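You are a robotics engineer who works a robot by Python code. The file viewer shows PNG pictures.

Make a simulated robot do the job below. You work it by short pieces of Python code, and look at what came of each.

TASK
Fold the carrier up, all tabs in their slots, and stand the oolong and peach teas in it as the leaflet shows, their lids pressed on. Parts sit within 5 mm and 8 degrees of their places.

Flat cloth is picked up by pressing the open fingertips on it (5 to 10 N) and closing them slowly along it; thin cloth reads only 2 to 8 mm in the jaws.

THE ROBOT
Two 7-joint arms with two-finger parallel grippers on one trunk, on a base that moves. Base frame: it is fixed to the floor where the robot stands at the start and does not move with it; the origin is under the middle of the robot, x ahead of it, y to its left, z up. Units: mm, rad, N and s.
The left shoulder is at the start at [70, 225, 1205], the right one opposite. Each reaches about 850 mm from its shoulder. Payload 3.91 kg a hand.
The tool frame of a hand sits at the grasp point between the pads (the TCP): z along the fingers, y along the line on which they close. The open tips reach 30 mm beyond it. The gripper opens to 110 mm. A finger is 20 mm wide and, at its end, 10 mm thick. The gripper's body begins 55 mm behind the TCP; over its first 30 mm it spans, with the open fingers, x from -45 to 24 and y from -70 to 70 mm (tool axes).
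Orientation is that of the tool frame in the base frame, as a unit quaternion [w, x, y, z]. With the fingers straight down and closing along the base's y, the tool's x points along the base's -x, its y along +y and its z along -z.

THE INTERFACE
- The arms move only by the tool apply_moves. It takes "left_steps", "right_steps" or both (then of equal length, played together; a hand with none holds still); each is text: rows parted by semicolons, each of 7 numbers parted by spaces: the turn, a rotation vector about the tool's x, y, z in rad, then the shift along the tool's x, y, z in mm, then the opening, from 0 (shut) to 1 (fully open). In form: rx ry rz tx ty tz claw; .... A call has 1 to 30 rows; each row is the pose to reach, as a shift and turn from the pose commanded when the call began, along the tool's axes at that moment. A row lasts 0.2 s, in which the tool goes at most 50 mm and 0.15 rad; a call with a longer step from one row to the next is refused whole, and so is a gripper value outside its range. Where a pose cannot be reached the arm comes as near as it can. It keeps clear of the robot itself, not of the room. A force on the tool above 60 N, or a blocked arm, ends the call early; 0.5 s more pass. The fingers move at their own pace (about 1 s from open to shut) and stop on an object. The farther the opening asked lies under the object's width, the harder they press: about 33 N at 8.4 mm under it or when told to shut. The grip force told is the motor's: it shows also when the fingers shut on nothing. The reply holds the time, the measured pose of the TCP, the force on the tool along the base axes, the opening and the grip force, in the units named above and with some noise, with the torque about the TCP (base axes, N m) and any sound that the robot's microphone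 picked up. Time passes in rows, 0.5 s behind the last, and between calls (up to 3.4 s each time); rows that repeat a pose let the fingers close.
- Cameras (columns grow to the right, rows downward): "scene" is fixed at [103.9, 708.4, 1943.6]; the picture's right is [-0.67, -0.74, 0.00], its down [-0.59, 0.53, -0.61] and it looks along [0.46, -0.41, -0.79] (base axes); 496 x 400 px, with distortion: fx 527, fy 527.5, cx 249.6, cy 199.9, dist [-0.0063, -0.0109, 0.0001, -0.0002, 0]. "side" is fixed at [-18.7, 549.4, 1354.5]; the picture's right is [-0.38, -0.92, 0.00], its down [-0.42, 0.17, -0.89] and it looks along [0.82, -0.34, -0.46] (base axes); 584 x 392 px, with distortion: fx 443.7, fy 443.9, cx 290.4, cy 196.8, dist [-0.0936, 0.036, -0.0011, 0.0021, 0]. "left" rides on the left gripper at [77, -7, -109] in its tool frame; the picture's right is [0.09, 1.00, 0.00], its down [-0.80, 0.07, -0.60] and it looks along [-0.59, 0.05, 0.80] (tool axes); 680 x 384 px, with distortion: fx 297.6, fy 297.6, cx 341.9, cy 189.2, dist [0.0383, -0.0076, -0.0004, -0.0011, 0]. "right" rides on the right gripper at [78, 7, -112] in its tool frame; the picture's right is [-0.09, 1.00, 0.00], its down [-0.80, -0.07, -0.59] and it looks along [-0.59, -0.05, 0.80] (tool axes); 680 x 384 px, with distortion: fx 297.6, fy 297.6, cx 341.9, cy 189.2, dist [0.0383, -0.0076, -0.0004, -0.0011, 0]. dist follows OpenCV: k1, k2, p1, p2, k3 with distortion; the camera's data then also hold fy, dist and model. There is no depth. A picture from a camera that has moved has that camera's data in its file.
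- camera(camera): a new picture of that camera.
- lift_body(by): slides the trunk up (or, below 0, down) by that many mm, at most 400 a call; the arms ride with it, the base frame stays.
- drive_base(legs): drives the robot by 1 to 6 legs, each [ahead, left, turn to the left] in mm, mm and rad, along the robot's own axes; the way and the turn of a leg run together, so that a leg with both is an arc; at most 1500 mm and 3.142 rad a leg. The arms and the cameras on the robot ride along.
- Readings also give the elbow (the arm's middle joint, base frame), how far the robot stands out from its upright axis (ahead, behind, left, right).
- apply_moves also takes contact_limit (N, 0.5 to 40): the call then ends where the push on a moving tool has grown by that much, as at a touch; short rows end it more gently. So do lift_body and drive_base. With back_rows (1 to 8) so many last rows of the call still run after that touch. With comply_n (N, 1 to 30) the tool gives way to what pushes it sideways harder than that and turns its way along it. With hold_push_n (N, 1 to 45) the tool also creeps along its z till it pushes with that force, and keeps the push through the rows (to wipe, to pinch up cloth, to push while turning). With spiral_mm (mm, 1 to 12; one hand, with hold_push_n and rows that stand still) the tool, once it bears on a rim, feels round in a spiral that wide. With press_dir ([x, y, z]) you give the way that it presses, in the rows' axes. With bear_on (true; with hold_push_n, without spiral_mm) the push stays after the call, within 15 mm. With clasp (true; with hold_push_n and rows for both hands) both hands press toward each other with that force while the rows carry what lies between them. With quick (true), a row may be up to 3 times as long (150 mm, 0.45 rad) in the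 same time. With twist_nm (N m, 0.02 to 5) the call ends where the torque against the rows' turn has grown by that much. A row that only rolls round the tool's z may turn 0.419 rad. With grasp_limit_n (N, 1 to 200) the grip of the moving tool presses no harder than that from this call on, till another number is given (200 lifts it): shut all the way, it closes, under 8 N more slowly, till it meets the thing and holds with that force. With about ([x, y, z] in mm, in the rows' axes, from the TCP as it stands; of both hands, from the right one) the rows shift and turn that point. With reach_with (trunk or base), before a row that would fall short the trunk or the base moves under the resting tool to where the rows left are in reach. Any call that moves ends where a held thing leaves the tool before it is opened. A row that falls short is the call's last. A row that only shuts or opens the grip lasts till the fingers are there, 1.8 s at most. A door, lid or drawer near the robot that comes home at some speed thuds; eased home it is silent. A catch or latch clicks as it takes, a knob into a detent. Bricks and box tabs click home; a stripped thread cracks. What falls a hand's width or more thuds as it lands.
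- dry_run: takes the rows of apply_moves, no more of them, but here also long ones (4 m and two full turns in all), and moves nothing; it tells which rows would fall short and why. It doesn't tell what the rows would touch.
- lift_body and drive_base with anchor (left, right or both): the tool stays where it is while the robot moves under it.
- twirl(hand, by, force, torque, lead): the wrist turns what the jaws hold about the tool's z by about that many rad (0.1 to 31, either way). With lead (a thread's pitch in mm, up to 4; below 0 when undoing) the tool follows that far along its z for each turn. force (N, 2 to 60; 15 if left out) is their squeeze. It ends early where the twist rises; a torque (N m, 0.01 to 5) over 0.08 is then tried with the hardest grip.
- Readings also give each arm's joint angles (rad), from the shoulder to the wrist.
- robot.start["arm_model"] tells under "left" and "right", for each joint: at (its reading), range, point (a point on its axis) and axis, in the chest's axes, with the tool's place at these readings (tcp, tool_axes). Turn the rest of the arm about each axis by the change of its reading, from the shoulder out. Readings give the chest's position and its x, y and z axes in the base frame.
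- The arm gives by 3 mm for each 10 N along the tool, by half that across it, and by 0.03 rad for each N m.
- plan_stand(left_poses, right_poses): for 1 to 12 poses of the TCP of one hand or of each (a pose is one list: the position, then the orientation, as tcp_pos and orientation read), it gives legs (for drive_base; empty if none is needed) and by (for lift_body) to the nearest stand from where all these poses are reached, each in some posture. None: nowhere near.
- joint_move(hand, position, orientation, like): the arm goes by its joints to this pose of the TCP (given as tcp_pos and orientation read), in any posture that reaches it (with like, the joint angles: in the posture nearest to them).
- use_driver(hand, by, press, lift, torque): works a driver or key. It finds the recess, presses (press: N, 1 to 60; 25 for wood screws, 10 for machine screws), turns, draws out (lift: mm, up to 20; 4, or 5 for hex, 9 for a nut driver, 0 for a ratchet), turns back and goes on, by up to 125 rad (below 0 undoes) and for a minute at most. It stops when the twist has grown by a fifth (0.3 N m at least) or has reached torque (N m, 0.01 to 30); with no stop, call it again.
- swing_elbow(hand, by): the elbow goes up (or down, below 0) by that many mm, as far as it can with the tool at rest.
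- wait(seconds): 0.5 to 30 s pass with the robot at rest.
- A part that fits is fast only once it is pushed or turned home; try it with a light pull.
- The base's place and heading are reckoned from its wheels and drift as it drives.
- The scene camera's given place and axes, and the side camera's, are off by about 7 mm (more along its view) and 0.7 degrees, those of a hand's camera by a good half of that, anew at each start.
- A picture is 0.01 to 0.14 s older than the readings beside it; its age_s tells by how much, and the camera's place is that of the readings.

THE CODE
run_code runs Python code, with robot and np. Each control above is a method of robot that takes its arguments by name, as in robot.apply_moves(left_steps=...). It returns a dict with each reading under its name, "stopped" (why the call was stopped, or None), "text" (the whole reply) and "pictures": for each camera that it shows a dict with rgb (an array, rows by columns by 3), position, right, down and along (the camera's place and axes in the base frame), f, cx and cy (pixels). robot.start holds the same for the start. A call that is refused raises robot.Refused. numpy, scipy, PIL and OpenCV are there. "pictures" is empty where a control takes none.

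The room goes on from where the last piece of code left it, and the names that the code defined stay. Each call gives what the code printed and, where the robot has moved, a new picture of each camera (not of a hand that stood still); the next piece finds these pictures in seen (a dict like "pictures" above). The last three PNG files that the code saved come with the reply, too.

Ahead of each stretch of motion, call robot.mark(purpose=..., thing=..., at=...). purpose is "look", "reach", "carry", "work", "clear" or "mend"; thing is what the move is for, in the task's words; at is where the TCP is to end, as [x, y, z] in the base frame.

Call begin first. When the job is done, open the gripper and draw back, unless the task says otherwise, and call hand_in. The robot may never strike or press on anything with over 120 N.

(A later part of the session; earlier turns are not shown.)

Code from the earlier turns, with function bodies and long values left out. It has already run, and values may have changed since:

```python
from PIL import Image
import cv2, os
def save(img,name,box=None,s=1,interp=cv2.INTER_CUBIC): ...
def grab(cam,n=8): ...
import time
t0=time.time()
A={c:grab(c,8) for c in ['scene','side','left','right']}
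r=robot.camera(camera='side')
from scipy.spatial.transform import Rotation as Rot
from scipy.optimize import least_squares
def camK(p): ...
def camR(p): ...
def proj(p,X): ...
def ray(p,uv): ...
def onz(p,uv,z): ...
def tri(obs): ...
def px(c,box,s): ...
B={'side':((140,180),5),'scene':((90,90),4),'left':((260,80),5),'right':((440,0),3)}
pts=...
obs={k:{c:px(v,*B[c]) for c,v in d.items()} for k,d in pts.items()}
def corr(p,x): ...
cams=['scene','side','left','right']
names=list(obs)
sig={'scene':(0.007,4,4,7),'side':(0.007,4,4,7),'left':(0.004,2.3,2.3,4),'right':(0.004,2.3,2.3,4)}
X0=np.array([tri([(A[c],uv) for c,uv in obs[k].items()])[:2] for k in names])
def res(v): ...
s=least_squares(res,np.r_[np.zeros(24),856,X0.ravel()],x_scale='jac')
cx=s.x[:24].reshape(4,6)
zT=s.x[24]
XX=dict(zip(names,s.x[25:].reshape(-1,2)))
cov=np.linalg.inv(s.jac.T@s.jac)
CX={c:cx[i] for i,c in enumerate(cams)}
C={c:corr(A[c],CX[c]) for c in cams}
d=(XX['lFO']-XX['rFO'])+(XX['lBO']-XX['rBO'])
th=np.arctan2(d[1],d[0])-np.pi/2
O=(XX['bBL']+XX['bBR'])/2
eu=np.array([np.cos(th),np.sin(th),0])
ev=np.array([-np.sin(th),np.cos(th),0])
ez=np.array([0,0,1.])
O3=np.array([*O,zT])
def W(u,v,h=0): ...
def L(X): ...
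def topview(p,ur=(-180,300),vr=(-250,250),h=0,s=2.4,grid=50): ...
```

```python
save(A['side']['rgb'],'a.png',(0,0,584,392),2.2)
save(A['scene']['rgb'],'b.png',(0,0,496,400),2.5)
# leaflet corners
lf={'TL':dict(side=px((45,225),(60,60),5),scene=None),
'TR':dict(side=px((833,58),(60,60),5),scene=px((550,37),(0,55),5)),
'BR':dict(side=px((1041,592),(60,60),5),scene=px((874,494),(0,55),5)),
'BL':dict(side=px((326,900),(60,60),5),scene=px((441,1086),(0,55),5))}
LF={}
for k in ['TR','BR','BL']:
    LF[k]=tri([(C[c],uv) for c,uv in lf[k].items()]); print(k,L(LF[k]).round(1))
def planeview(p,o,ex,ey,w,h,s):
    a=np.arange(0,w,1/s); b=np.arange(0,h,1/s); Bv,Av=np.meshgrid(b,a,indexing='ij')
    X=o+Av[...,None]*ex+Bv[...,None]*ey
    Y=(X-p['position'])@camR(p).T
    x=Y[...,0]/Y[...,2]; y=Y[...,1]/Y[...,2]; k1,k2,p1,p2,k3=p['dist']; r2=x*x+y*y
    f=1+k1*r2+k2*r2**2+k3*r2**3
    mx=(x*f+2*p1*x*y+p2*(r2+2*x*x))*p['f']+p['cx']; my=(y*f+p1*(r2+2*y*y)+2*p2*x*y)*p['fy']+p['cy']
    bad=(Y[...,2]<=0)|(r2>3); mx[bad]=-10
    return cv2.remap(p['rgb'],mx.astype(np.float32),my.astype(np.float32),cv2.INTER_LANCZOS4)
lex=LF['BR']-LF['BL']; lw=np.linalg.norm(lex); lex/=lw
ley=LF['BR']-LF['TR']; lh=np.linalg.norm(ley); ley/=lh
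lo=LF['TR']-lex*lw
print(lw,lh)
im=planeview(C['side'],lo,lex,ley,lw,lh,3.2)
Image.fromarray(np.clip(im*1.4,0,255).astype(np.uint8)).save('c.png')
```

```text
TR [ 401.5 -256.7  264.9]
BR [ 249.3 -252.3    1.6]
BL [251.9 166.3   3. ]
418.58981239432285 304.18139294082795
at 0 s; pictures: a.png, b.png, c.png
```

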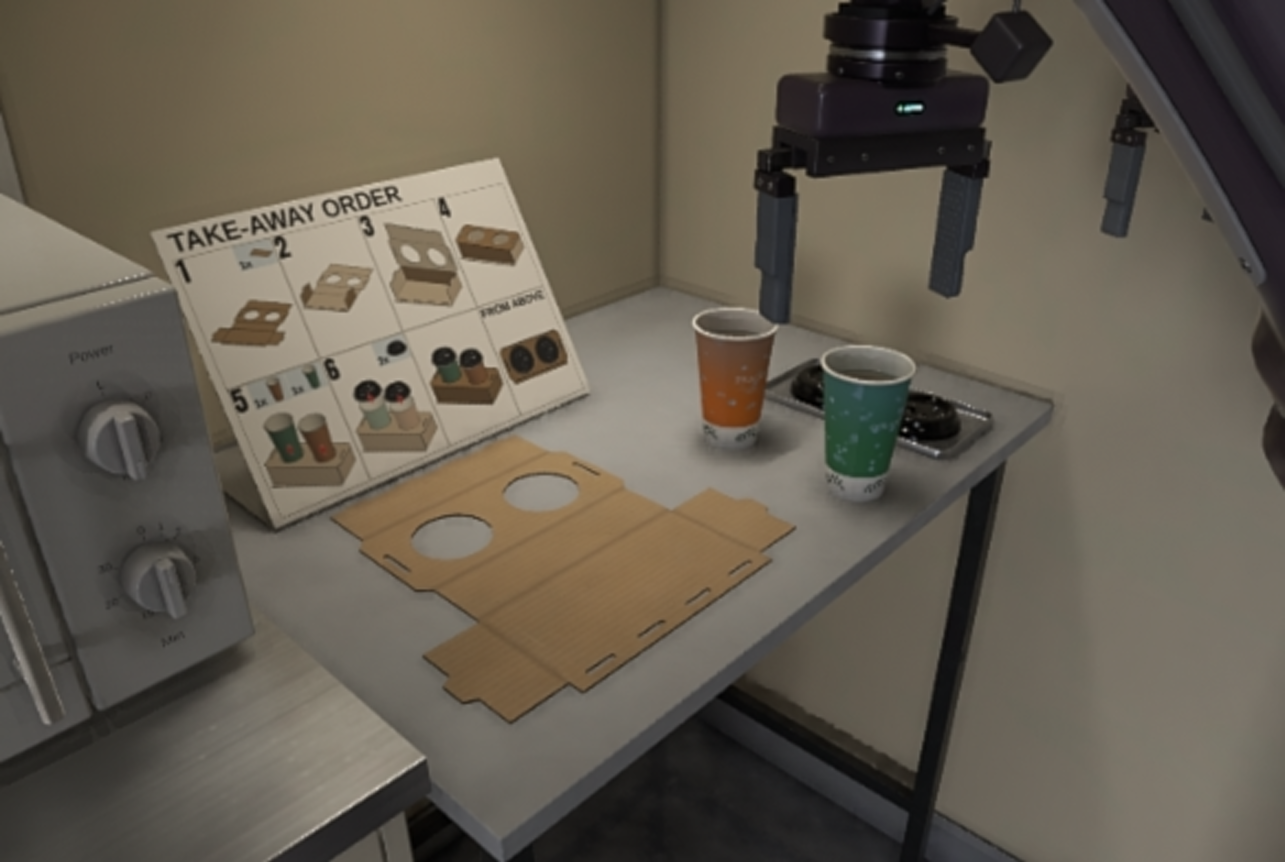

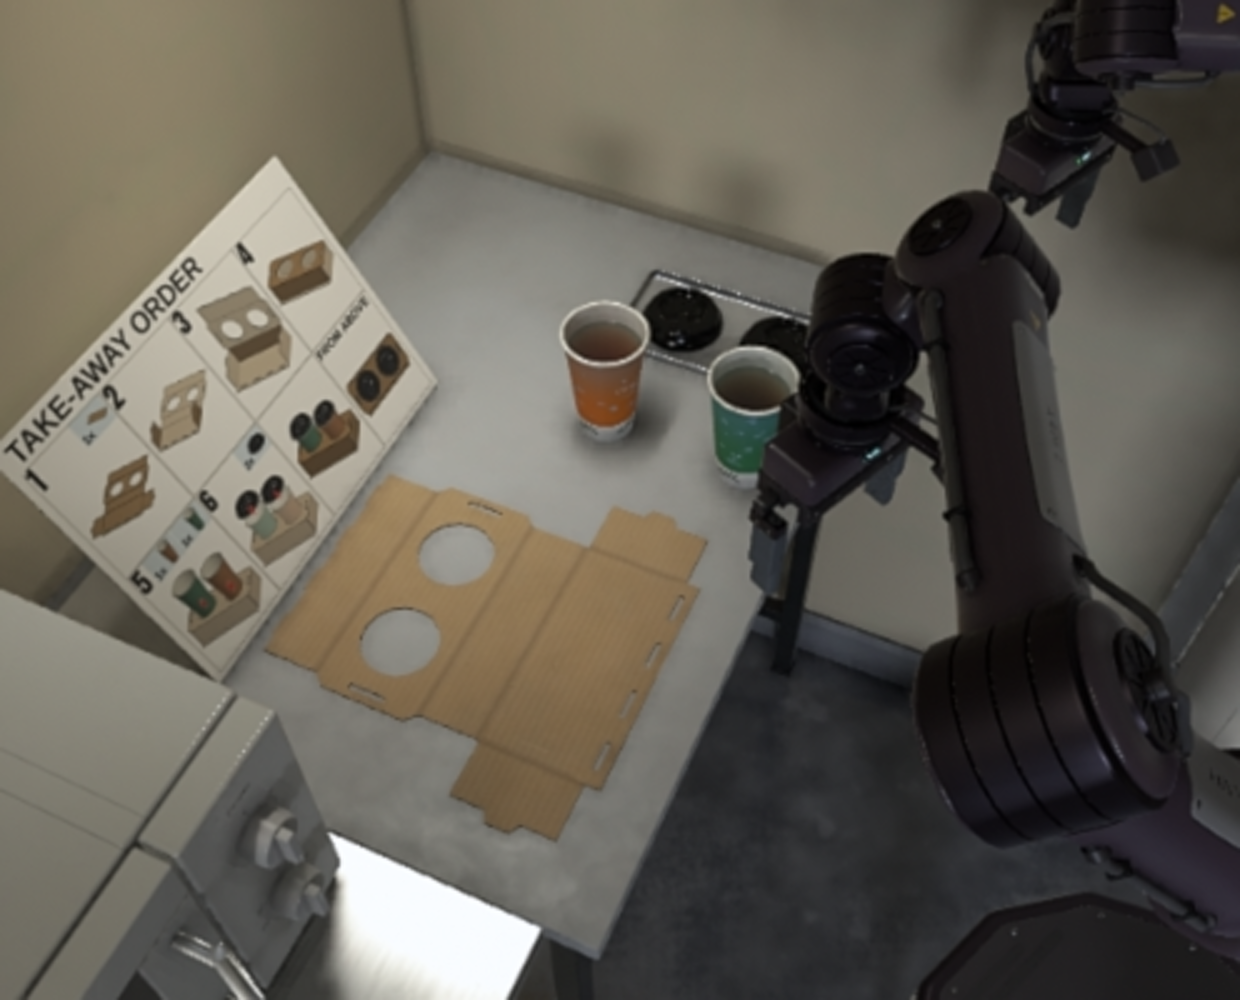

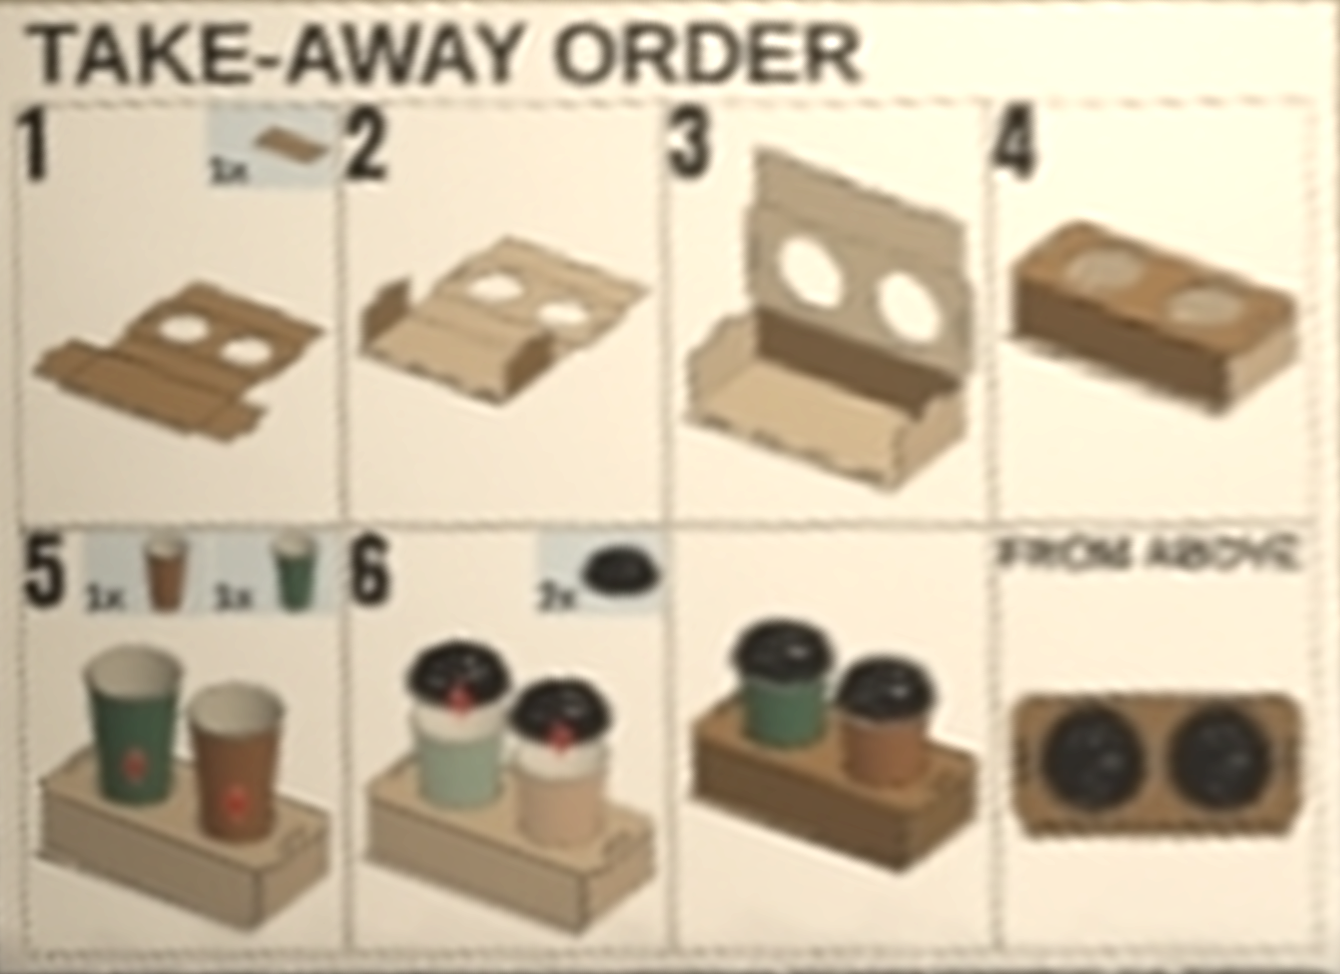

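```python
ob={'mw_top':((176,288),(275,713)),'mw_bot':((254,632),(340,862)),'counter':((427,757),(542,928)),'tabFL':((501,838),(598,955)),'tabBR':((660,286),(432,152)),
'orange_rim':((735,321),(605,332)),'green_rim':((868,362),(754,380)),'knob1':((130,445),(290,845))}
for k,(a,b) in ob.items():
    X=tri([(C['side'],px(a,(0,0),2.2)),(C['scene'],px(b,(0,0),2.5))]); print(k,L(X).round(1),X.round(1))
print('tabFR',L(onz(C['side'],px((1053,400),(0,0),2.2),zT)).round(1))
print('robot',L([0,0,zT]))
for q in [(918,998),(960,935),(1030,903),(1090,895),(1150,905)]:
    print(q,[onz(C['scene'],px(q,(0,0),2.5),z).round(0).tolist() for z in (200,300,400)])
AM=robot.start['arm_model']
def fk(hand,q,full=False):
    m=AM[hand]; R=np.eye(3); t=np.zeros(3); pts=[]; axs=[]
    for i in range(7):
        p=np.array(m['point'][i]); a=np.array(m['axis'][i]); a=a/np.linalg.norm(a)
        pts.append(R@p+t); axs.append(R@a)
        Ri=Rot.from_rotvec(a*(q[i]-m['at'][i])).as_matrix()
        t=t+R@(p-Ri@p); R=R@Ri
    T=np.array(m['tool_axes']).T
    pos=R@np.array(m['tcp'])+t
    return (pos,R@T,np.array(pts),np.array(axs)) if full else (pos,R@T)
for h in ['left','right']:
    m=AM[h]; pp=np.array(m['point']); print(h,np.linalg.norm(np.diff(pp,axis=0),axis=1))
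    print(fk(h,np.zeros(7),True)[2].round(0),fk(h,np.zeros(7),True)[3].round(2),fk(h,np.zeros(7)))
```

```text
mw_top [ 23.5 292.5 328.2] [ 570.3  602.2 1171.9]
mw_bot [ 26.1 292.7  75.4] [572.6 603.4 919.1]
counter [-143.4  269.4   58.8] [427.7 512.4 902.5]
tabFL [-184.8  252.6    3.5] [396.9 480.  847.2]
tabBR [ 460.5 -616.2   -3.3] [1342.6  -45.9  840.4]
orange_rim [  53.  -281.2  137. ] [833.4  91.6 980.8]
green_rim [-109.1 -280.1  137.7] [685.2  25.8 981.5]
knob1 [ -5.2 347.  257.2] [ 521.6  640.1 1100.9]
tabFR [[-178.4 -620.4   -0. ]]
robot [-744.12908182  -21.42025794    0.        ]
(918, 998) [[[251.0, 78.0, 200.0]], [[243.0, 114.0, 300.0]], [[235.0, 150.0, 400.0]]]
(960, 935) [[[268.0, -26.0, 200.0]], [[259.0, 16.0, 300.0]], [[250.0, 58.0, 400.0]]]
(1030, 903) [[[233.0, -131.0, 200.0]], [[226.0, -82.0, 300.0]], [[219.0, -34.0, 400.0]]]
(1090, 895) [[[186.0, -200.0, 200.0]], [[181.0, -148.0, 300.0]], [[177.0, -96.0, 400.0]]]
(1150, 905) [[[124.0, -249.0, 200.0]], [[123.0, -194.0, 300.0]], [[122.0, -139.0, 400.0]]]
left [ 70.00007143  89.90756364 210.98151578 285.70787529  74.90427224
  55.00154543]
[[  65.  154.    0.]
 [  65.  225.    0.]
 [  66.  225.  -89.]
 [  86.  225. -299.]
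 [  68.  225. -584.]
 [  68.  225. -659.]
 [  68.  225. -714.]] [[ 0. -1. -0.]
 [ 1. -0.  0.]
 [-0. -0.  1.]
 [-0. -1. -0.]
 [ 1. -0.  0.]
 [-0. -1. -0.]
 [-0. -0.  1.]] (array([  68.57562903,  224.6921076 , -849.39005584]), array([[-1.00001723e+00,  1.13369490e-04,  3.99227670e-03],
       [ 1.11248140e-04,  1.00000005e+00,  3.56922809e-04],
       [-3.99223673e-03,  3.57369249e-04, -1.00001730e+00]]))
right [ 70.          90.0149432  210.84828669 285.77036235  75.03139343
  55.00145453]
[[  65. -156.    0.]
 [  65. -225.    0.]
 [  66. -226.  -90.]
 [  86. -225. -299.]
 [  68. -225. -585.]
 [  68. -225. -660.]
 [  68. -225. -715.]] [[ 0. -1. -0.]
 [-1.  0. -0.]
 [ 0.  0. -1.]
 [ 0. -1. -0.]
 [-1.  0. -0.]
 [-0. -1. -0.]
 [ 0.  0. -1.]] (array([  68.63173657, -225.18696455, -849.65894283]), array([[-1.00001849e+00,  3.32510811e-05,  4.04346807e-03],
       [ 3.22983567e-05,  1.00000002e+00,  3.04258220e-04],
       [-4.04339833e-03,  3.05847026e-04, -1.00001847e+00]]))
at 0 s; pictures: none, as the robot has not moved
```

```python
def RC(): return np.array([eu,ev,ez]).T
Rd=np.array([[-1,0,0],[0,1,0],[0,0,-1.]]).T   # default tool axes in the carrier frame (columns)
def rx(a): return Rot.from_rotvec([np.radians(a),0,0]).as_matrix()
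def ry(a): return Rot.from_rotvec([0,np.radians(a),0]).as_matrix()
def rz(a): return Rot.from_rotvec([0,0,np.radians(a)]).as_matrix()
def ik(hand,p,R,q0,margin=0.03,w=0.02):
    lo=np.array(AM[hand]['range'])[:,0]+margin; hi=np.array(AM[hand]['range'])[:,1]-margin
    q0=np.clip(q0,lo+1e-4,hi-1e-4)
    def f(q):
        pp,RR=fk(hand,q); return np.r_[(pp-p)/10,Rot.from_matrix(RR@R.T).as_rotvec()*30,w*(q-q0)]
    s=least_squares(f,q0,bounds=(lo,hi),max_nfev=60)
    return s.x,np.linalg.norm(s.fun[:3])*10,np.linalg.norm(s.fun[3:6])/30
def tcp_from_tip(tip,R): return np.array(tip,float)-R[:,2]*30
# tool x to the right (-v): rz(90)@Rd ; to the left: rz(-90)@Rd
Rr=rz(90)@Rd; Rl=rz(-90)@Rd
print(Rr[:,0],Rl[:,0])
def test(hand,seq,chest):
    q=np.array(AM[hand]['at'])
    for name,p,R in seq:
        q,e,er=ik(hand,np.array(p,float)-chest,R,q)
        el=fk(hand,q,True)[2][3]+chest
        print(f'{hand} {name:10s} err {e:5.1f} {er:5.3f}',q.round(2),'elbow',el.round(0))
for chest in [np.array([-465,0,360.]),np.array([-465,0,280.])]:
    print('chest',chest)
    for RR,nm in ((Rr,'camR'),(Rl,'camL')):
        print(nm)
        seq=[('flap',(-55,-135,30),Rd),('mid',(60,-60,120),rz(45 if RR is Rr else -45)@Rd),('fw',(181,0,30),RR),('fw2',(176,0,70),RR),('lift45',(95,0,160),ry(-40)@RR),('lift80',(-35,0,180),ry(-75)@RR),('behind',(80,0,190),RR),('press',(-80,0,93),RR),
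         ('green',(-109,-280,130),RR),('gplace',(-55,56,130),RR),('orange',(53,-281,130),RR),('lid1',(-90,-455,35),RR),('lid2',(35,-455,35),RR)]
        test('right',seq,chest)
    RA=rz(-40)@ry(-50)@Rd
    test('left',[('flap',(-55,135,30),Rd),('hold',tcp_from_tip((-110,40,0),RA),RA)],chest)
```

```text
[-2.22044605e-16 -1.00000000e+00  0.00000000e+00] [-2.22044605e-16  1.00000000e+00  0.00000000e+00]
chest [-465.    0.  360.]
camR
right flap       err   0.0 0.000 [ 1.87  0.56 -2.17  1.97 -1.08  0.07  2.92] elbow [-146. -372.  427.]
right mid        err   0.0 0.000 [ 2.02  0.19 -2.18  1.47 -1.1   0.49  2.04] elbow [-127. -266.  480.]
right fw         err  10.2 0.030 [ 1.56 -0.35 -2.54  0.37 -1.04  0.85  0.98] elbow [-122. -113.  341.]
right fw2        err   5.3 0.016 [ 1.64 -0.35 -2.54  0.41 -1.09  0.91  0.96] elbow [-121. -113.  366.]
right lift45     err   0.0 0.000 [ 1.87  0.22 -1.86  1.7  -1.24 -0.43  1.46] elbow [-115. -273.  443.]
right lift80     err  20.9 0.090 [ 2.36 -0.37 -2.2   2.21 -1.44 -0.62  2.66] elbow [-200. -102.  548.]
right behind     err   0.0 0.000 [ 2.12 -0.03 -2.2   1.23 -1.15  0.73  1.24] elbow [-140. -200.  509.]
right press      err   0.0 0.000 [ 2.04  0.16 -2.06  1.91 -1.04  0.31  1.72] elbow [-129. -255.  487.]
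right green      err   0.0 0.000 [ 2.36  1.15 -2.34  2.27 -1.36  0.21  1.02] elbow [-295. -493.  448.]
right gplace     err   0.0 0.000 [ 1.98  0.03 -1.91  1.66 -1.21  0.38  1.63] elbow [-122. -215.  476.]
right orange     err   0.0 0.000 [ 2.13  0.72 -2.31  1.61 -1.21  0.4   0.8 ] elbow [-194. -413.  474.]
right lid1       err   0.0 0.000 [ 2.16  1.48 -2.41  1.82 -1.32 -0.01  0.31] elbow [-358. -523.  370.]
right lid2       err   0.0 0.000 [ 1.91  1.01 -2.34  1.35 -1.14  0.27  0.33] elbow [-234. -472.  405.]
camL
right flap       err   0.0 0.000 [ 1.87  0.56 -2.17  1.97 -1.08  0.07  2.92] elbow [-146. -372.  427.]
right mid        err  60.6 0.191 [ 1.78 -0.01 -2.09  0.79 -1.44  0.62  2.97] elbow [-105. -204.  414.]
right fw         err   0.0 0.000 [ 1.32 -0.27 -0.27  0.06 -0.84 -1.31  2.71] elbow [-116. -141.  309.]
right fw2        err   0.0 0.000 [ 1.39 -0.26 -0.25  0.06 -1.05 -1.35  2.91] elbow [-112. -144.  328.]
right lift45     err   0.0 0.000 [ 0.56 -0.08 -0.45  1.74 -0.97 -1.73  2.97] elbow [-225. -194.  118.]
right lift80     err   0.0 0.000 [ 1.92 -0.04 -2.52  2.21  1.26 -1.96  2.97] elbow [-114. -202.  450.]
right behind     err  61.1 0.138 [ 0.77 -0.32 -0.31  1.3  -0.   -1.98  2.01] elbow [-189. -127.  170.]
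right press      err  41.7 0.156 [ 0.09 -0.06 -0.61  2.02  0.   -1.98  2.18] elbow [-356. -195.   65.]
right green      err  57.5 0.215 [-0.27 -0.05  0.18  2.46  0.   -1.98  1.39] elbow [-460. -215.   66.]
right gplace     err  52.4 0.183 [ 0.27 -0.22 -0.65  1.81  0.   -1.98  2.26] elbow [-306. -149.   85.]
right orange     err  50.9 0.173 [ 0.39  0.05  0.11  1.76  0.   -1.98  1.45] elbow [-267. -242.   91.]
right lid1       err  16.9 0.062 [ 0.07  0.05  0.64  1.95  0.   -1.98  0.93] elbow [-363. -253.   63.]
right lid2       err   0.0 0.000 [ 0.41  0.21  0.43  1.51  0.01 -1.98  1.08] elbow [-265. -298.  101.]
left flap       err   0.0 0.000 [ 1.99  0.49 -2.32  1.99 -0.93  0.14  2.97] elbow [-146.  352.  460.]
left hold       err   0.0 0.000 [ 1.49  0.87 -2.54  2.39  0.48 -0.8   1.19] elbow [-199.  446.  328.]
chest [-465.    0.  280.]
camR
right flap       err   0.0 0.000 [ 2.07  0.6  -2.11  2.04 -1.17  0.26  2.95] elbow [-169. -380.  395.]
right mid        err   0.0 0.000 [ 2.2   0.17 -2.19  1.46 -1.15  0.67  2.02] elbow [-152. -262.  447.]
right fw         err   7.2 0.023 [ 1.73 -0.34 -2.54  0.45 -1.12  0.96  0.95] elbow [-122. -115.  310.]
right fw2        err   5.7 0.019 [ 1.82 -0.34 -2.54  0.49 -1.16  1.02  0.94] elbow [-125. -116.  335.]
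right lift45     err   0.0 0.000 [ 2.09  0.22 -1.87  1.7  -1.26 -0.21  1.48] elbow [-140. -271.  424.]
right lift80     err   0.0 0.000 [ 2.62 -0.37 -2.04  2.28 -1.44 -0.42  2.68] elbow [-258. -101.  514.]
right behind     err   0.0 0.000 [ 2.26 -0.08 -2.2   1.12 -1.28  0.91  1.11] elbow [-163. -185.  460.]
right press      err   0.0 0.000 [ 2.13  0.23 -1.9   1.91 -1.2   0.45  1.68] elbow [-146. -275.  434.]
right green      err   0.0 0.000 [ 2.67  1.07 -2.4   2.26 -1.44  0.47  1.01] elbow [-317. -483.  412.]
right gplace     err   0.0 0.000 [ 2.22  0.03 -1.91  1.67 -1.19  0.62  1.64] elbow [-157. -216.  457.]
right orange     err   0.0 0.000 [ 2.36  0.64 -2.43  1.6  -1.24  0.6   0.79] elbow [-215. -395.  447.]
right lid1       err  26.6 0.004 [ 2.44  1.39 -2.54  1.81 -1.44  0.11  0.36] elbow [-345. -519.  319.]
right lid2       err   0.0 0.000 [ 2.16  1.   -2.44  1.4  -1.28  0.36  0.32] elbow [-247. -470.  365.]
camL
right flap       err   0.0 0.000 [ 2.07  0.6  -2.11  2.04 -1.17  0.26  2.95] elbow [-169. -380.  395.]
right mid        err  55.2 0.193 [ 2.04 -0.18 -2.45  0.78 -1.44  1.09  2.97] elbow [-132. -161.  400.]
right fw         err   0.0 0.000 [ 1.44 -0.26 -0.13  0.06 -1.06 -1.46  2.9 ] elbow [-110. -146.  264.]
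right fw2        err   1.7 0.004 [ 1.5  -0.26 -0.01  0.06 -1.14 -1.57  2.97] elbow [-110. -147.  280.]
right lift45     err   0.0 0.000 [ 0.64 -0.36 -0.22  1.73 -1.13 -1.98  2.88] elbow [-217. -115.   69.]
right lift80     err   0.0 0.000 [ 1.59  0.44 -1.89  2.35  0.48 -1.88  2.97] elbow [-120. -336.  281.]
right behind     err 102.5 0.136 [ 1.09 -0.37 -0.25  0.98  0.11 -1.98  1.92] elbow [-144. -112.  170.]
right press      err  75.5 0.287 [ 0.12 -0.08 -0.61  2.12  0.   -1.98  2.18] elbow [-348. -189.  -13.]
right green      err 104.2 0.322 [-0.19 -0.03  0.18  2.48  0.   -1.98  1.39] elbow [-434. -219.  -18.]
right gplace     err  85.7 0.305 [ 0.34 -0.27 -0.64  1.85  0.   -1.98  2.26] elbow [-289. -135.   16.]
right orange     err  84.4 0.292 [ 0.47  0.06  0.11  1.79  0.   -1.98  1.45] elbow [-244. -245.   24.]
right lid1       err  51.3 0.194 [ 0.07  0.06  0.64  2.08  0.   -1.98  0.93] elbow [-361. -255.  -16.]
right lid2       err  37.6 0.112 [ 0.47  0.24  0.43  1.56  0.   -1.98  1.09] elbow [-251. -304.   32.]
left flap       err   0.0 0.000 [ 2.13  0.57 -2.18  2.05 -1.11  0.28  2.97] elbow [-172.  373.  409.]
left hold       err  15.6 0.026 [-0.45 -0.37  0.11  2.48 -1.44 -1.12  0.49] elbow [-502.  118.   19.]
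at 0 s; pictures: none, as the robot has not moved
```

```python
def q2R(q): return Rot.from_quat([q[1],q[2],q[3],q[0]]).as_matrix()
def R2q(R):
    q=Rot.from_matrix(R).as_quat(); return [float(q[3]),float(q[0]),float(q[1]),float(q[2])]
def rows(p0,R0,poses):
    out=[]
    for p,R,c in poses:
        rv=Rot.from_matrix(R0.T@R).as_rotvec(); t=R0.T@(np.array(p)-p0)
        out.append(' '.join(f'{x:.4f}' for x in rv)+' '+' '.join(f'{x:.2f}' for x in t)+f' {c:.4f}')
    return '; '.join(out)
S=robot.start
def emu(hand,seq,chest):
    cp=np.array(S['chest position']); Rh=Rot.from_rotvec([0,0,S['robot x, y, heading'][2]*0]).as_matrix()
    p0=np.array(S[hand+'_tcp_pos']); R0=q2R(S[hand+'_orientation'])
    poses=[(cp+np.array(p,float)-chest,R,1) for n,p,R in seq]
    r=robot.dry_run(**{hand+'_steps':rows(p0,R0,poses)})
    print(hand,[n for n,_,_ in seq]); print(r['text'])
    return r
for chest in [np.array([-450,50,360.]),np.array([-450,50,290.])]:
    print('chest',chest)
    RR=Rr
    seq=[('flap',(-55,-135,30),Rd),('mid',(60,-60,120),rz(45)@Rd),('fw',(181,-59,30),RR),('fw2',(176,-59,70),RR),('lift45',(95,-59,160),ry(-40)@RR),('lift70',(-5,-59,175),ry(-65)@RR),('behind',(90,0,190),RR),('press',(-80,0,93),RR),
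         ('green',(-109,-280,130),RR),('gplace',(-55,56,130),RR),('orange',(53,-281,130),RR),('lid1',(-90,-455,35),RR),('lid2',(35,-455,35),RR)]
    r=emu('right',seq,chest)
    test('right',seq,chest)
    RA=rz(-35)@ry(-45)@Rd
    seq=[('flap',(-55,135,30),Rd),('up',(-55,135,120),Rd),('hold',tcp_from_tip((-110,0,0),RA),RA)]
    r=emu('left',seq,chest); test('left',seq,chest)
print(r.keys())
```

```text
chest [-450.   50.  360.]
right ['flap', 'mid', 'fw', 'fw2', 'lift45', 'lift70', 'behind', 'press', 'green', 'gplace', 'orange', 'lid1', 'lid2']
every row is in reach
right flap       err   0.0 0.000 [ 1.98  0.7  -2.31  2.07 -1.02  0.06  2.84] elbow [-160. -356.  443.]
right mid        err   0.0 0.000 [ 2.1   0.32 -2.27  1.63 -1.04  0.48  2.04] elbow [-129. -256.  497.]
right fw         err   0.0 0.000 [ 1.77 -0.02 -2.54  0.88 -0.84  0.73  1.09] elbow [ -88. -158.  404.]
right fw2        err   0.0 0.000 [ 1.87  0.01 -2.51  0.97 -0.89  0.75  1.08] elbow [ -93. -166.  434.]
right lift45     err   0.0 0.000 [ 2.03  0.55 -2.06  1.98 -1.07 -0.42  1.37] elbow [-144. -317.  471.]
right lift70     err   0.0 0.000 [ 2.25  0.01 -2.33  2.41 -1.44 -0.85  2.52] elbow [-144. -165.  539.]
right behind     err   0.0 0.000 [ 2.15  0.12 -2.19  1.37 -1.16  0.67  1.2 ] elbow [-128. -196.  515.]
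right press      err   0.0 0.000 [ 2.    0.35 -2.03  2.05 -1.12  0.22  1.66] elbow [-119. -262.  472.]
right green      err   5.3 0.003 [ 2.55  1.3  -2.54  2.26 -1.44  0.18  0.85] elbow [-321. -462.  427.]
right gplace     err   0.0 0.000 [ 2.05  0.18 -1.97  1.87 -1.14  0.37  1.67] elbow [-118. -211.  493.]
right orange     err   0.0 0.000 [ 2.22  0.82 -2.43  1.64 -1.19  0.4   0.71] elbow [-206. -386.  479.]
right lid1       err   0.0 0.000 [ 2.21  1.59 -2.41  1.72 -1.39 -0.04  0.13] elbow [-370. -476.  353.]
right lid2       err   0.0 0.000 [ 1.91  1.08 -2.34  1.27 -1.17  0.28  0.19] elbow [-236. -434.  399.]
left ['flap', 'up', 'hold']
left hand would fall short: row 2, 3 (row 2: joint 5, 7 at its end (1 is at the shoulder); short by 12.0 mm and 0.0 rad; another posture of the arm reaches the last pose; with reach_with the robot looks for a place from which the rows are in reach)
left flap       err   0.0 0.000 [ 1.61  0.51 -1.85  1.93 -1.32 -0.05  2.97] elbow [-114.  405.  367.]
left up         err   7.0 0.027 [ 1.79  0.55 -1.74  1.98 -1.44  0.16  2.97] elbow [-125.  415.  415.]
left hold       err   0.0 0.000 [ 1.54  0.3  -2.15  2.27 -0.64 -1.11  2.5 ] elbow [-94. 347. 341.]
chest [-450.   50.  290.]
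right ['flap', 'mid', 'fw', 'fw2', 'lift45', 'lift70', 'behind', 'press', 'green', 'gplace', 'orange', 'lid1', 'lid2']
right hand would fall short: row 9, 12 (row 9: joint 3, 5 at its end (1 is at the shoulder); short by 29.0 mm and 0.0 rad; another posture of the arm reaches the last pose; with reach_with the robot looks for a place from which the rows are in reach)
right flap       err   0.0 0.000 [ 2.18  0.73 -2.28  2.14 -1.1   0.23  2.88] elbow [-185. -363.  414.]
right mid        err   0.0 0.000 [ 2.26  0.31 -2.27  1.63 -1.09  0.63  2.02] elbow [-153. -253.  466.]
right fw         err   0.0 0.000 [ 1.93 -0.01 -2.54  0.96 -0.89  0.82  1.09] elbow [ -98. -162.  380.]
right fw2        err   0.0 0.000 [ 2.02  0.   -2.52  1.01 -0.93  0.86  1.08] elbow [-107. -165.  406.]
right lift45     err   0.0 0.000 [ 2.24  0.54 -2.07  1.99 -1.11 -0.22  1.4 ] elbow [-171. -315.  449.]
right lift70     err   1.1 0.001 [ 2.37  0.3  -2.11  2.48 -1.44 -0.69  2.22] elbow [-176. -249.  493.]
right behind     err   0.0 0.000 [ 2.24  0.1  -2.15  1.28 -1.31  0.78  1.08] elbow [-144. -188.  470.]
right press      err   0.0 0.000 [ 2.14  0.39 -1.93  2.08 -1.2   0.4   1.66] elbow [-142. -273.  439.]
right green      err  27.7 0.012 [ 2.73  1.12 -2.54  2.24 -1.44  0.41  0.92] elbow [-314. -441.  412.]
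right gplace     err   0.0 0.000 [ 2.26  0.19 -1.96  1.87 -1.13  0.58  1.68] elbow [-150. -213.  475.]
right orange     err   0.0 0.000 [ 2.43  0.74 -2.54  1.64 -1.23  0.57  0.7 ] elbow [-223. -370.  453.]
right lid1       err  38.6 0.006 [ 2.41  1.46 -2.54  1.66 -1.44  0.07  0.16] elbow [-343. -472.  312.]
right lid2       err   0.0 0.000 [ 2.15  1.07 -2.44  1.32 -1.3   0.34  0.17] elbow [-247. -433.  362.]
left ['flap', 'up', 'hold']
left hand would fall short: row 2, 3 (row 2: joint 5, 7 at its end (1 is at the shoulder); short by 79.0 mm and 0.0 rad; another posture of the arm reaches the last pose; with reach_with the robot looks for a place from which the rows are in reach)
left flap       err   5.3 0.021 [ 1.72  0.55 -1.73  1.97 -1.44  0.1   2.97] elbow [-121.  415.  328.]
left up         err   8.7 0.033 [ 2.03  0.54 -1.78  1.99 -1.44  0.39  2.97] elbow [-144.  412.  407.]
left hold       err   0.0 0.000 [ 1.57  0.28 -1.85  2.38 -1.25 -0.97  2.97] elbow [-91. 338. 287.]
dict_keys(['stopped', 'text', 'left hand would fall short', 'pictures'])
at 0 s; pictures: scene, side
```

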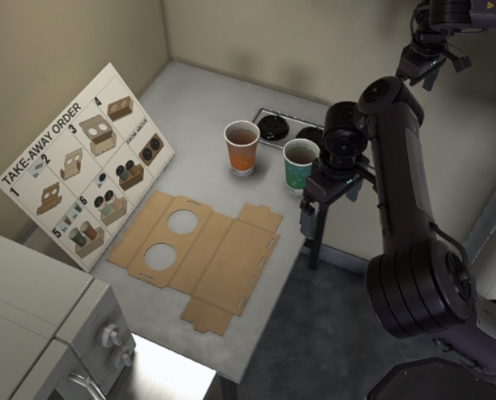

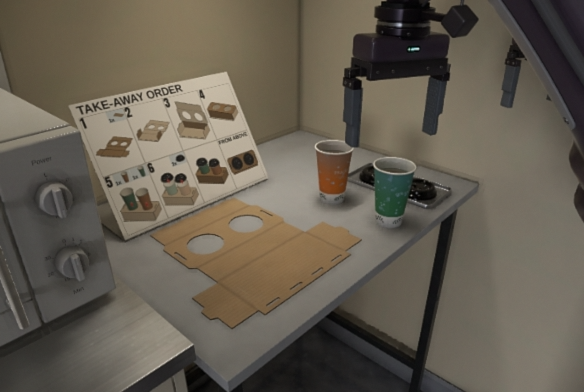

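```python
Ra=rz(180)@Rd
for chest in [np.array([-455,35,360.])]:
    RR=Rr
    seq=[('flap',(-55,-140,30),Rd),('f2',(-55,-110,85),Rd),('f3',(-55,-40,80),Rd),('hold',(-55,-120,32),Rd),('mid',(60,-60,120),rz(45)@Rd),('fw',(186,-59,30),RR),('fw2',(176,-59,70),RR),('lift45',(95,-59,160),ry(-40)@RR),('lift70',(-5,-59,175),ry(-70)@RR),('behind',(90,0,190),RR),('press',(-80,0,93),RR),
         ('green',(-109,-280,130),RR),('greenup',(-109,-280,230),RR),('gplace',(-55,56,130),RR),('orange',(53,-281,130),RR),('lid1',(-90,-455,35),RR),('lid2',(35,-455,35),RR)]
    r=emu('right',seq,chest)
    test('right',seq,chest)
    RA=rz(-25)@ry(-48)@Ra
    seq=[('t',(-50,190,250),Rl),('flap',(-55,140,30),Ra),('f2',(-55,110,85),Ra),('f3',(-55,40,80),Ra),('up',(-100,60,130),Ra),('hold',tcp_from_tip((-103,0,0),RA),RA),('back',tcp_from_tip((-165,10,20),RA),RA)]
    r=emu('left',seq,chest); test('left',seq,chest)
    RA=rz(-25)@ry(-48)@Rd
    seq=[('t',(-50,190,250),Rl),('flap',(-55,140,30),Ra),('up',(-100,100,130),Ra),('up',(-120,100,130),rz(-12)@ry(-24)@Rl),('hold',tcp_from_tip((-103,0,0),RA),RA),('back',tcp_from_tip((-165,10,20),RA),RA)]
    r=emu('left',seq,chest); test('left',seq,chest)
```

```text
right ['flap', 'f2', 'f3', 'hold', 'mid', 'fw', 'fw2', 'lift45', 'lift70', 'behind', 'press', 'green', 'greenup', 'gplace', 'orange', 'lid1', 'lid2']
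right hand would fall short: row 13 (row 13: joint 3, 5 at its end (1 is at the shoulder); short by 62.0 mm and 0.0 rad; another posture of the arm reaches the last pose; with reach_with the robot looks for a place from which the rows are in reach)
right flap       err   0.0 0.000 [ 1.96  0.66 -2.29  2.04 -1.02  0.07  2.86] elbow [-158. -363.  443.]
right f2         err   0.0 0.000 [ 2.06  0.61 -2.19  2.08 -1.1   0.2   2.96] elbow [-160. -349.  471.]
right f3         err   3.6 0.014 [ 1.65  0.51 -1.72  1.92 -1.44  0.04  2.97] elbow [-119. -319.  380.]
right hold       err   0.0 0.000 [ 1.59  0.74 -1.82  1.99 -1.35 -0.08  2.8 ] elbow [-156. -379.  361.]
right mid        err   0.0 0.000 [ 1.8   0.39 -1.84  1.49 -1.41  0.23  1.87] elbow [-112. -288.  422.]
right fw         err   0.0 0.000 [ 1.61 -0.1  -2.32  0.54 -1.16  0.65  0.76] elbow [ -92. -146.  358.]
right fw2        err   0.0 0.000 [ 1.72 -0.01 -2.23  0.73 -1.22  0.59  0.8 ] elbow [ -92. -171.  394.]
right lift45     err   0.0 0.000 [ 1.91  0.54 -1.92  1.93 -1.16 -0.46  1.34] elbow [-137. -329.  445.]
right lift70     err   0.0 0.000 [ 2.32 -0.29 -2.41  2.37 -1.44 -0.79  2.8 ] elbow [-173.  -91.  543.]
right behind     err   0.0 0.000 [ 2.21  0.03 -2.32  1.36 -1.    0.78  1.31] elbow [-142. -185.  530.]
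right press      err   0.0 0.000 [ 2.11  0.24 -2.15  2.03 -0.96  0.3   1.73] elbow [-132. -245.  505.]
right green      err   0.0 0.000 [ 2.48  1.28 -2.44  2.27 -1.44  0.18  0.89] elbow [-318. -474.  428.]
right greenup    err  20.0 0.008 [ 2.82  1.05 -2.54  2.24 -1.44  0.52  0.94] elbow [-325. -446.  506.]
right gplace     err   0.0 0.000 [ 1.99  0.15 -1.91  1.8  -1.21  0.35  1.64] elbow [-115. -216.  479.]
right orange     err   0.0 0.000 [ 2.16  0.81 -2.35  1.63 -1.23  0.38  0.72] elbow [-202. -398.  471.]
right lid1       err   0.0 0.000 [ 2.16  1.56 -2.37  1.75 -1.37 -0.03  0.18] elbow [-367. -490.  358.]
right lid2       err   0.0 0.000 [ 1.9   1.07 -2.32  1.3  -1.17  0.27  0.23] elbow [-236. -446.  399.]
left ['t', 'flap', 'f2', 'f3', 'up', 'hold', 'back']
left hand would fall short: row 2, 3, 4, 5, 6, 7 (row 2: joint 5, 7 at its end (1 is at the shoulder); short by 146.0 mm and 3.054 rad; the last pose is in reach with the trunk moved by 50.0 mm; with reach_with the robot looks for a place from which the rows are in reach)
left t          err   0.0 0.000 [ 2.6   0.58 -2.27  2.07 -1.14  0.7   1.34] elbow [-245.  410.  577.]
left flap       err   0.0 0.000 [ 2.12  0.27 -2.47  2.01 -0.71  0.21  0.01] elbow [-132.  328.  500.]
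left f2         err   0.0 0.000 [ 2.23  0.25 -2.36  2.03 -0.78  0.34  0.09] elbow [-149.  319.  530.]
left f3         err   0.0 0.000 [ 2.16  0.07 -2.26  1.89 -0.8   0.38  0.19] elbow [-133.  264.  517.]
left up         err   0.0 0.000 [ 2.3   0.19 -2.16  2.11 -0.85  0.42  0.28] elbow [-162.  300.  552.]
left hold       err   0.0 0.000 [ 1.92 -0.37 -2.35  2.22 -1.09 -0.96  0.62] elbow [-128.  137.  442.]
left back       err  12.8 0.052 [ 1.83 -0.37 -2.22  2.35 -1.44 -0.95  0.88] elbow [-122.  136.  420.]
left ['t', 'flap', 'up', 'up', 'hold', 'back']
left hand would fall short: row 2, 3, 4, 6 (row 2: joint 5, 7 at its end (1 is at the shoulder); short by 146.0 mm and 3.054 rad; the last pose is in reach with the trunk moved by 50.0 mm; with reach_with the robot looks for a place from which the rows are in reach)
left t          err   0.0 0.000 [ 2.6   0.58 -2.27  2.07 -1.14  0.7   1.34] elbow [-245.  410.  577.]
left flap       err   0.0 0.000 [ 2.12  0.27 -2.47  2.01 -0.71  0.21  0.01] elbow [-132.  328.  500.]
left up         err   0.0 0.000 [ 2.35  0.3  -2.24  2.19 -0.83  0.4   0.21] elbow [-175.  332.  558.]
left up         err   0.0 0.000 [ 2.22  0.37 -2.04  2.48 -1.08 -0.18  1.82] elbow [-157.  353.  527.]
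left hold       err   0.0 0.000 [ 1.27  0.43 -1.99  2.26 -0.65 -1.33  2.36] elbow [-124.  369.  271.]
left back       err   0.0 0.000 [ 1.09  0.48 -1.94  2.41 -0.6  -1.55  2.22] elbow [-150.  382.  228.]
at 0 s; pictures: scene, side
```

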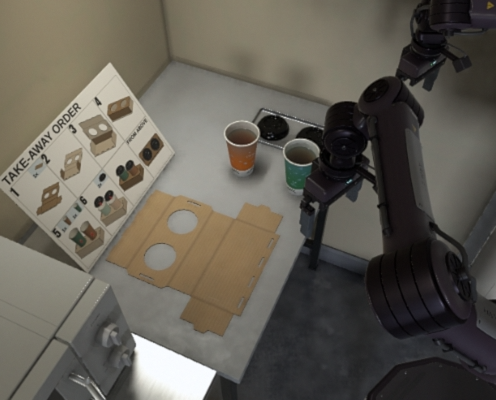

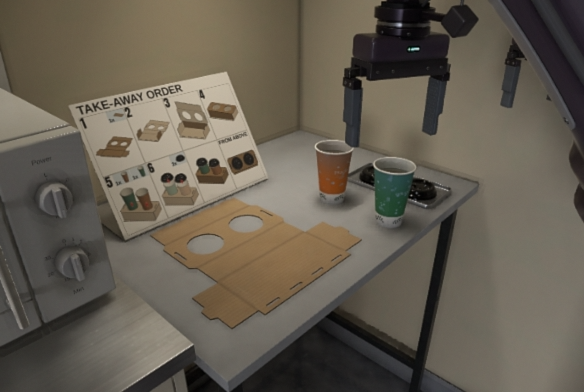

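```python
def rows(p0,R0,poses):
    out=[]; prev=np.zeros(3)
    for p,R,c in poses:
        rv=Rot.from_matrix(R0.T@R).as_rotvec(); n=np.linalg.norm(rv)
        if n>1e-6:
            alt=rv*(1-2*np.pi/n)
            if np.linalg.norm(alt-prev)<np.linalg.norm(rv-prev): rv=alt
        prev=rv
        t=R0.T@(np.array(p)-p0)
        out.append(' '.join(f'{x:.4f}' for x in rv)+' '+' '.join(f'{x:.2f}' for x in t)+f' {c:.4f}')
    return '; '.join(out)
x0,y0,h0=S['robot x, y, heading']
tgt=W(-455,35)[:2]; dth=th-h0
dw=tgt-np.array([x0,y0]); db=np.array([[np.cos(h0),np.sin(h0)],[-np.sin(h0),np.cos(h0)]])@dw
V=np.array([[np.sin(dth),-(1-np.cos(dth))],[1-np.cos(dth),np.sin(dth)]])/dth
leg=np.linalg.solve(V,db); print(tgt,db,leg,dth)
robot.mark(purpose='reach',thing='carrier',at=[float(x) for x in W(-21,255,340)])
r=robot.drive_base(legs=[[float(leg[0]),float(leg[1]),float(dth)]])
print(r['text']); last=r
print(L([*r['robot x, y, heading'][:2],zT]))
```

```text
[240.24044164 170.47991572] [242.86899893 174.89644185] [276.67861537 120.05176898] 0.4294377275035762
t: 2.6
left_tcp_pos: [541.9, 549.3, 1185.7]
left_orientation: [0.001, -0.213, 0.977, 0.0]
left_wrist_force: [0.0, 0.6, 0.3]
left_ft_torque: [0.01, -0.02, 0.0]
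left_gripper_width: 109.9
left_grasp_force: 0.1
left_joint angles: [2.73, 0.627, -2.293, 1.843, -1.464, 0.848, 2.491]
left_elbow: [246.4, 600.9, 1430.7]
right_tcp_pos: [795.2, 246.2, 1169.1]
right_orientation: [-0.001, -0.213, 0.977, 0.0]
right_wrist_force: [0.1, 0.2, -0.2]
right_ft_torque: [0.0, -0.03, 0.03]
right_gripper_width: 110.0
right_grasp_force: 0.1
right_joint angles: [2.423, 0.316, -2.236, 1.361, -1.463, 0.84, 2.384]
right_elbow: [610.5, 7.7, 1415.7]
trunk travel left (down, up): [-700.0, 240.0]
robot x, y, heading: [236.7, 173.2, 0.429]
stands out: [588.0, 265.0, 467.0, 384.0]
chest position: [242.4, 172.6, 1205.0]
chest axes: [[0.9095, 0.4158, -0.0026], [-0.4158, 0.9095, 0.0004], [0.0025, 0.0007, 1.0]]
[-457.10614603   38.9367162     0.        ]
at 3 s; pictures: scene, right, left, side
```

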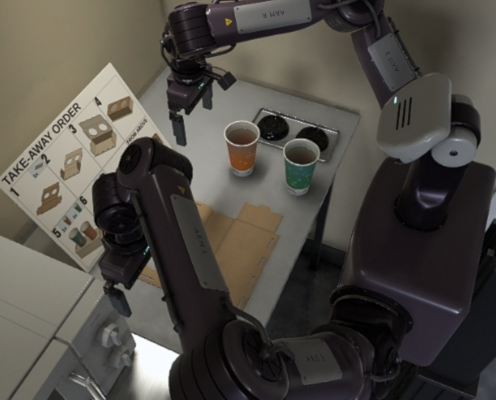

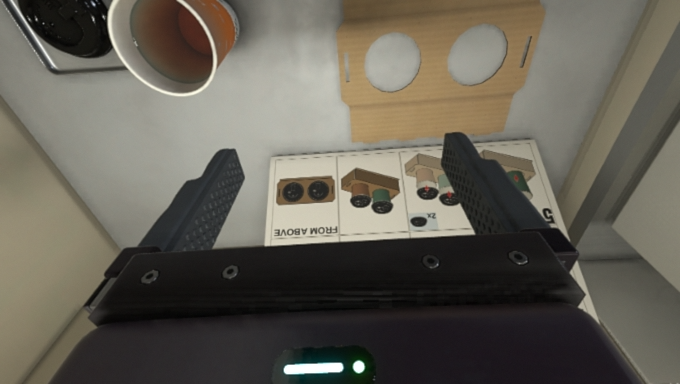

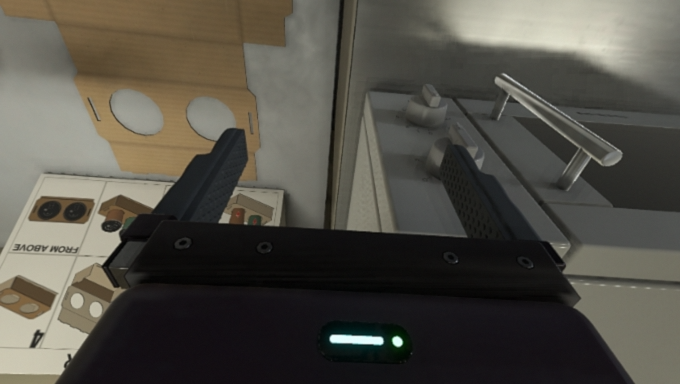

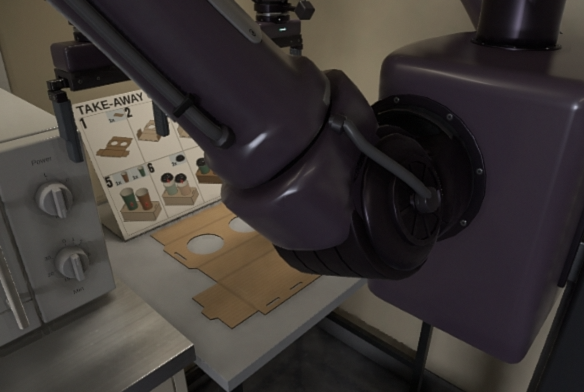

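```python
A1={c:grab(c,6) for c in ['left','right','scene']}
C1={c:corr(A1[c],CX[c]) for c in A1}
im=planeview(C1['right'],lo+ley*150,lex,ley,lw,160,3.2)
Image.fromarray(np.clip(im*1.3,0,255).astype(np.uint8)).save('a.png')
Image.fromarray(topview(C1['right'],(20,270),(-210,210),s=2.8)).save('b.png')
Image.fromarray(topview(C1['left'],(-60,270),(-210,210),s=2.8)).save('c.png')
```

```text
at 3 s; pictures: a.png, b.png, c.png
```

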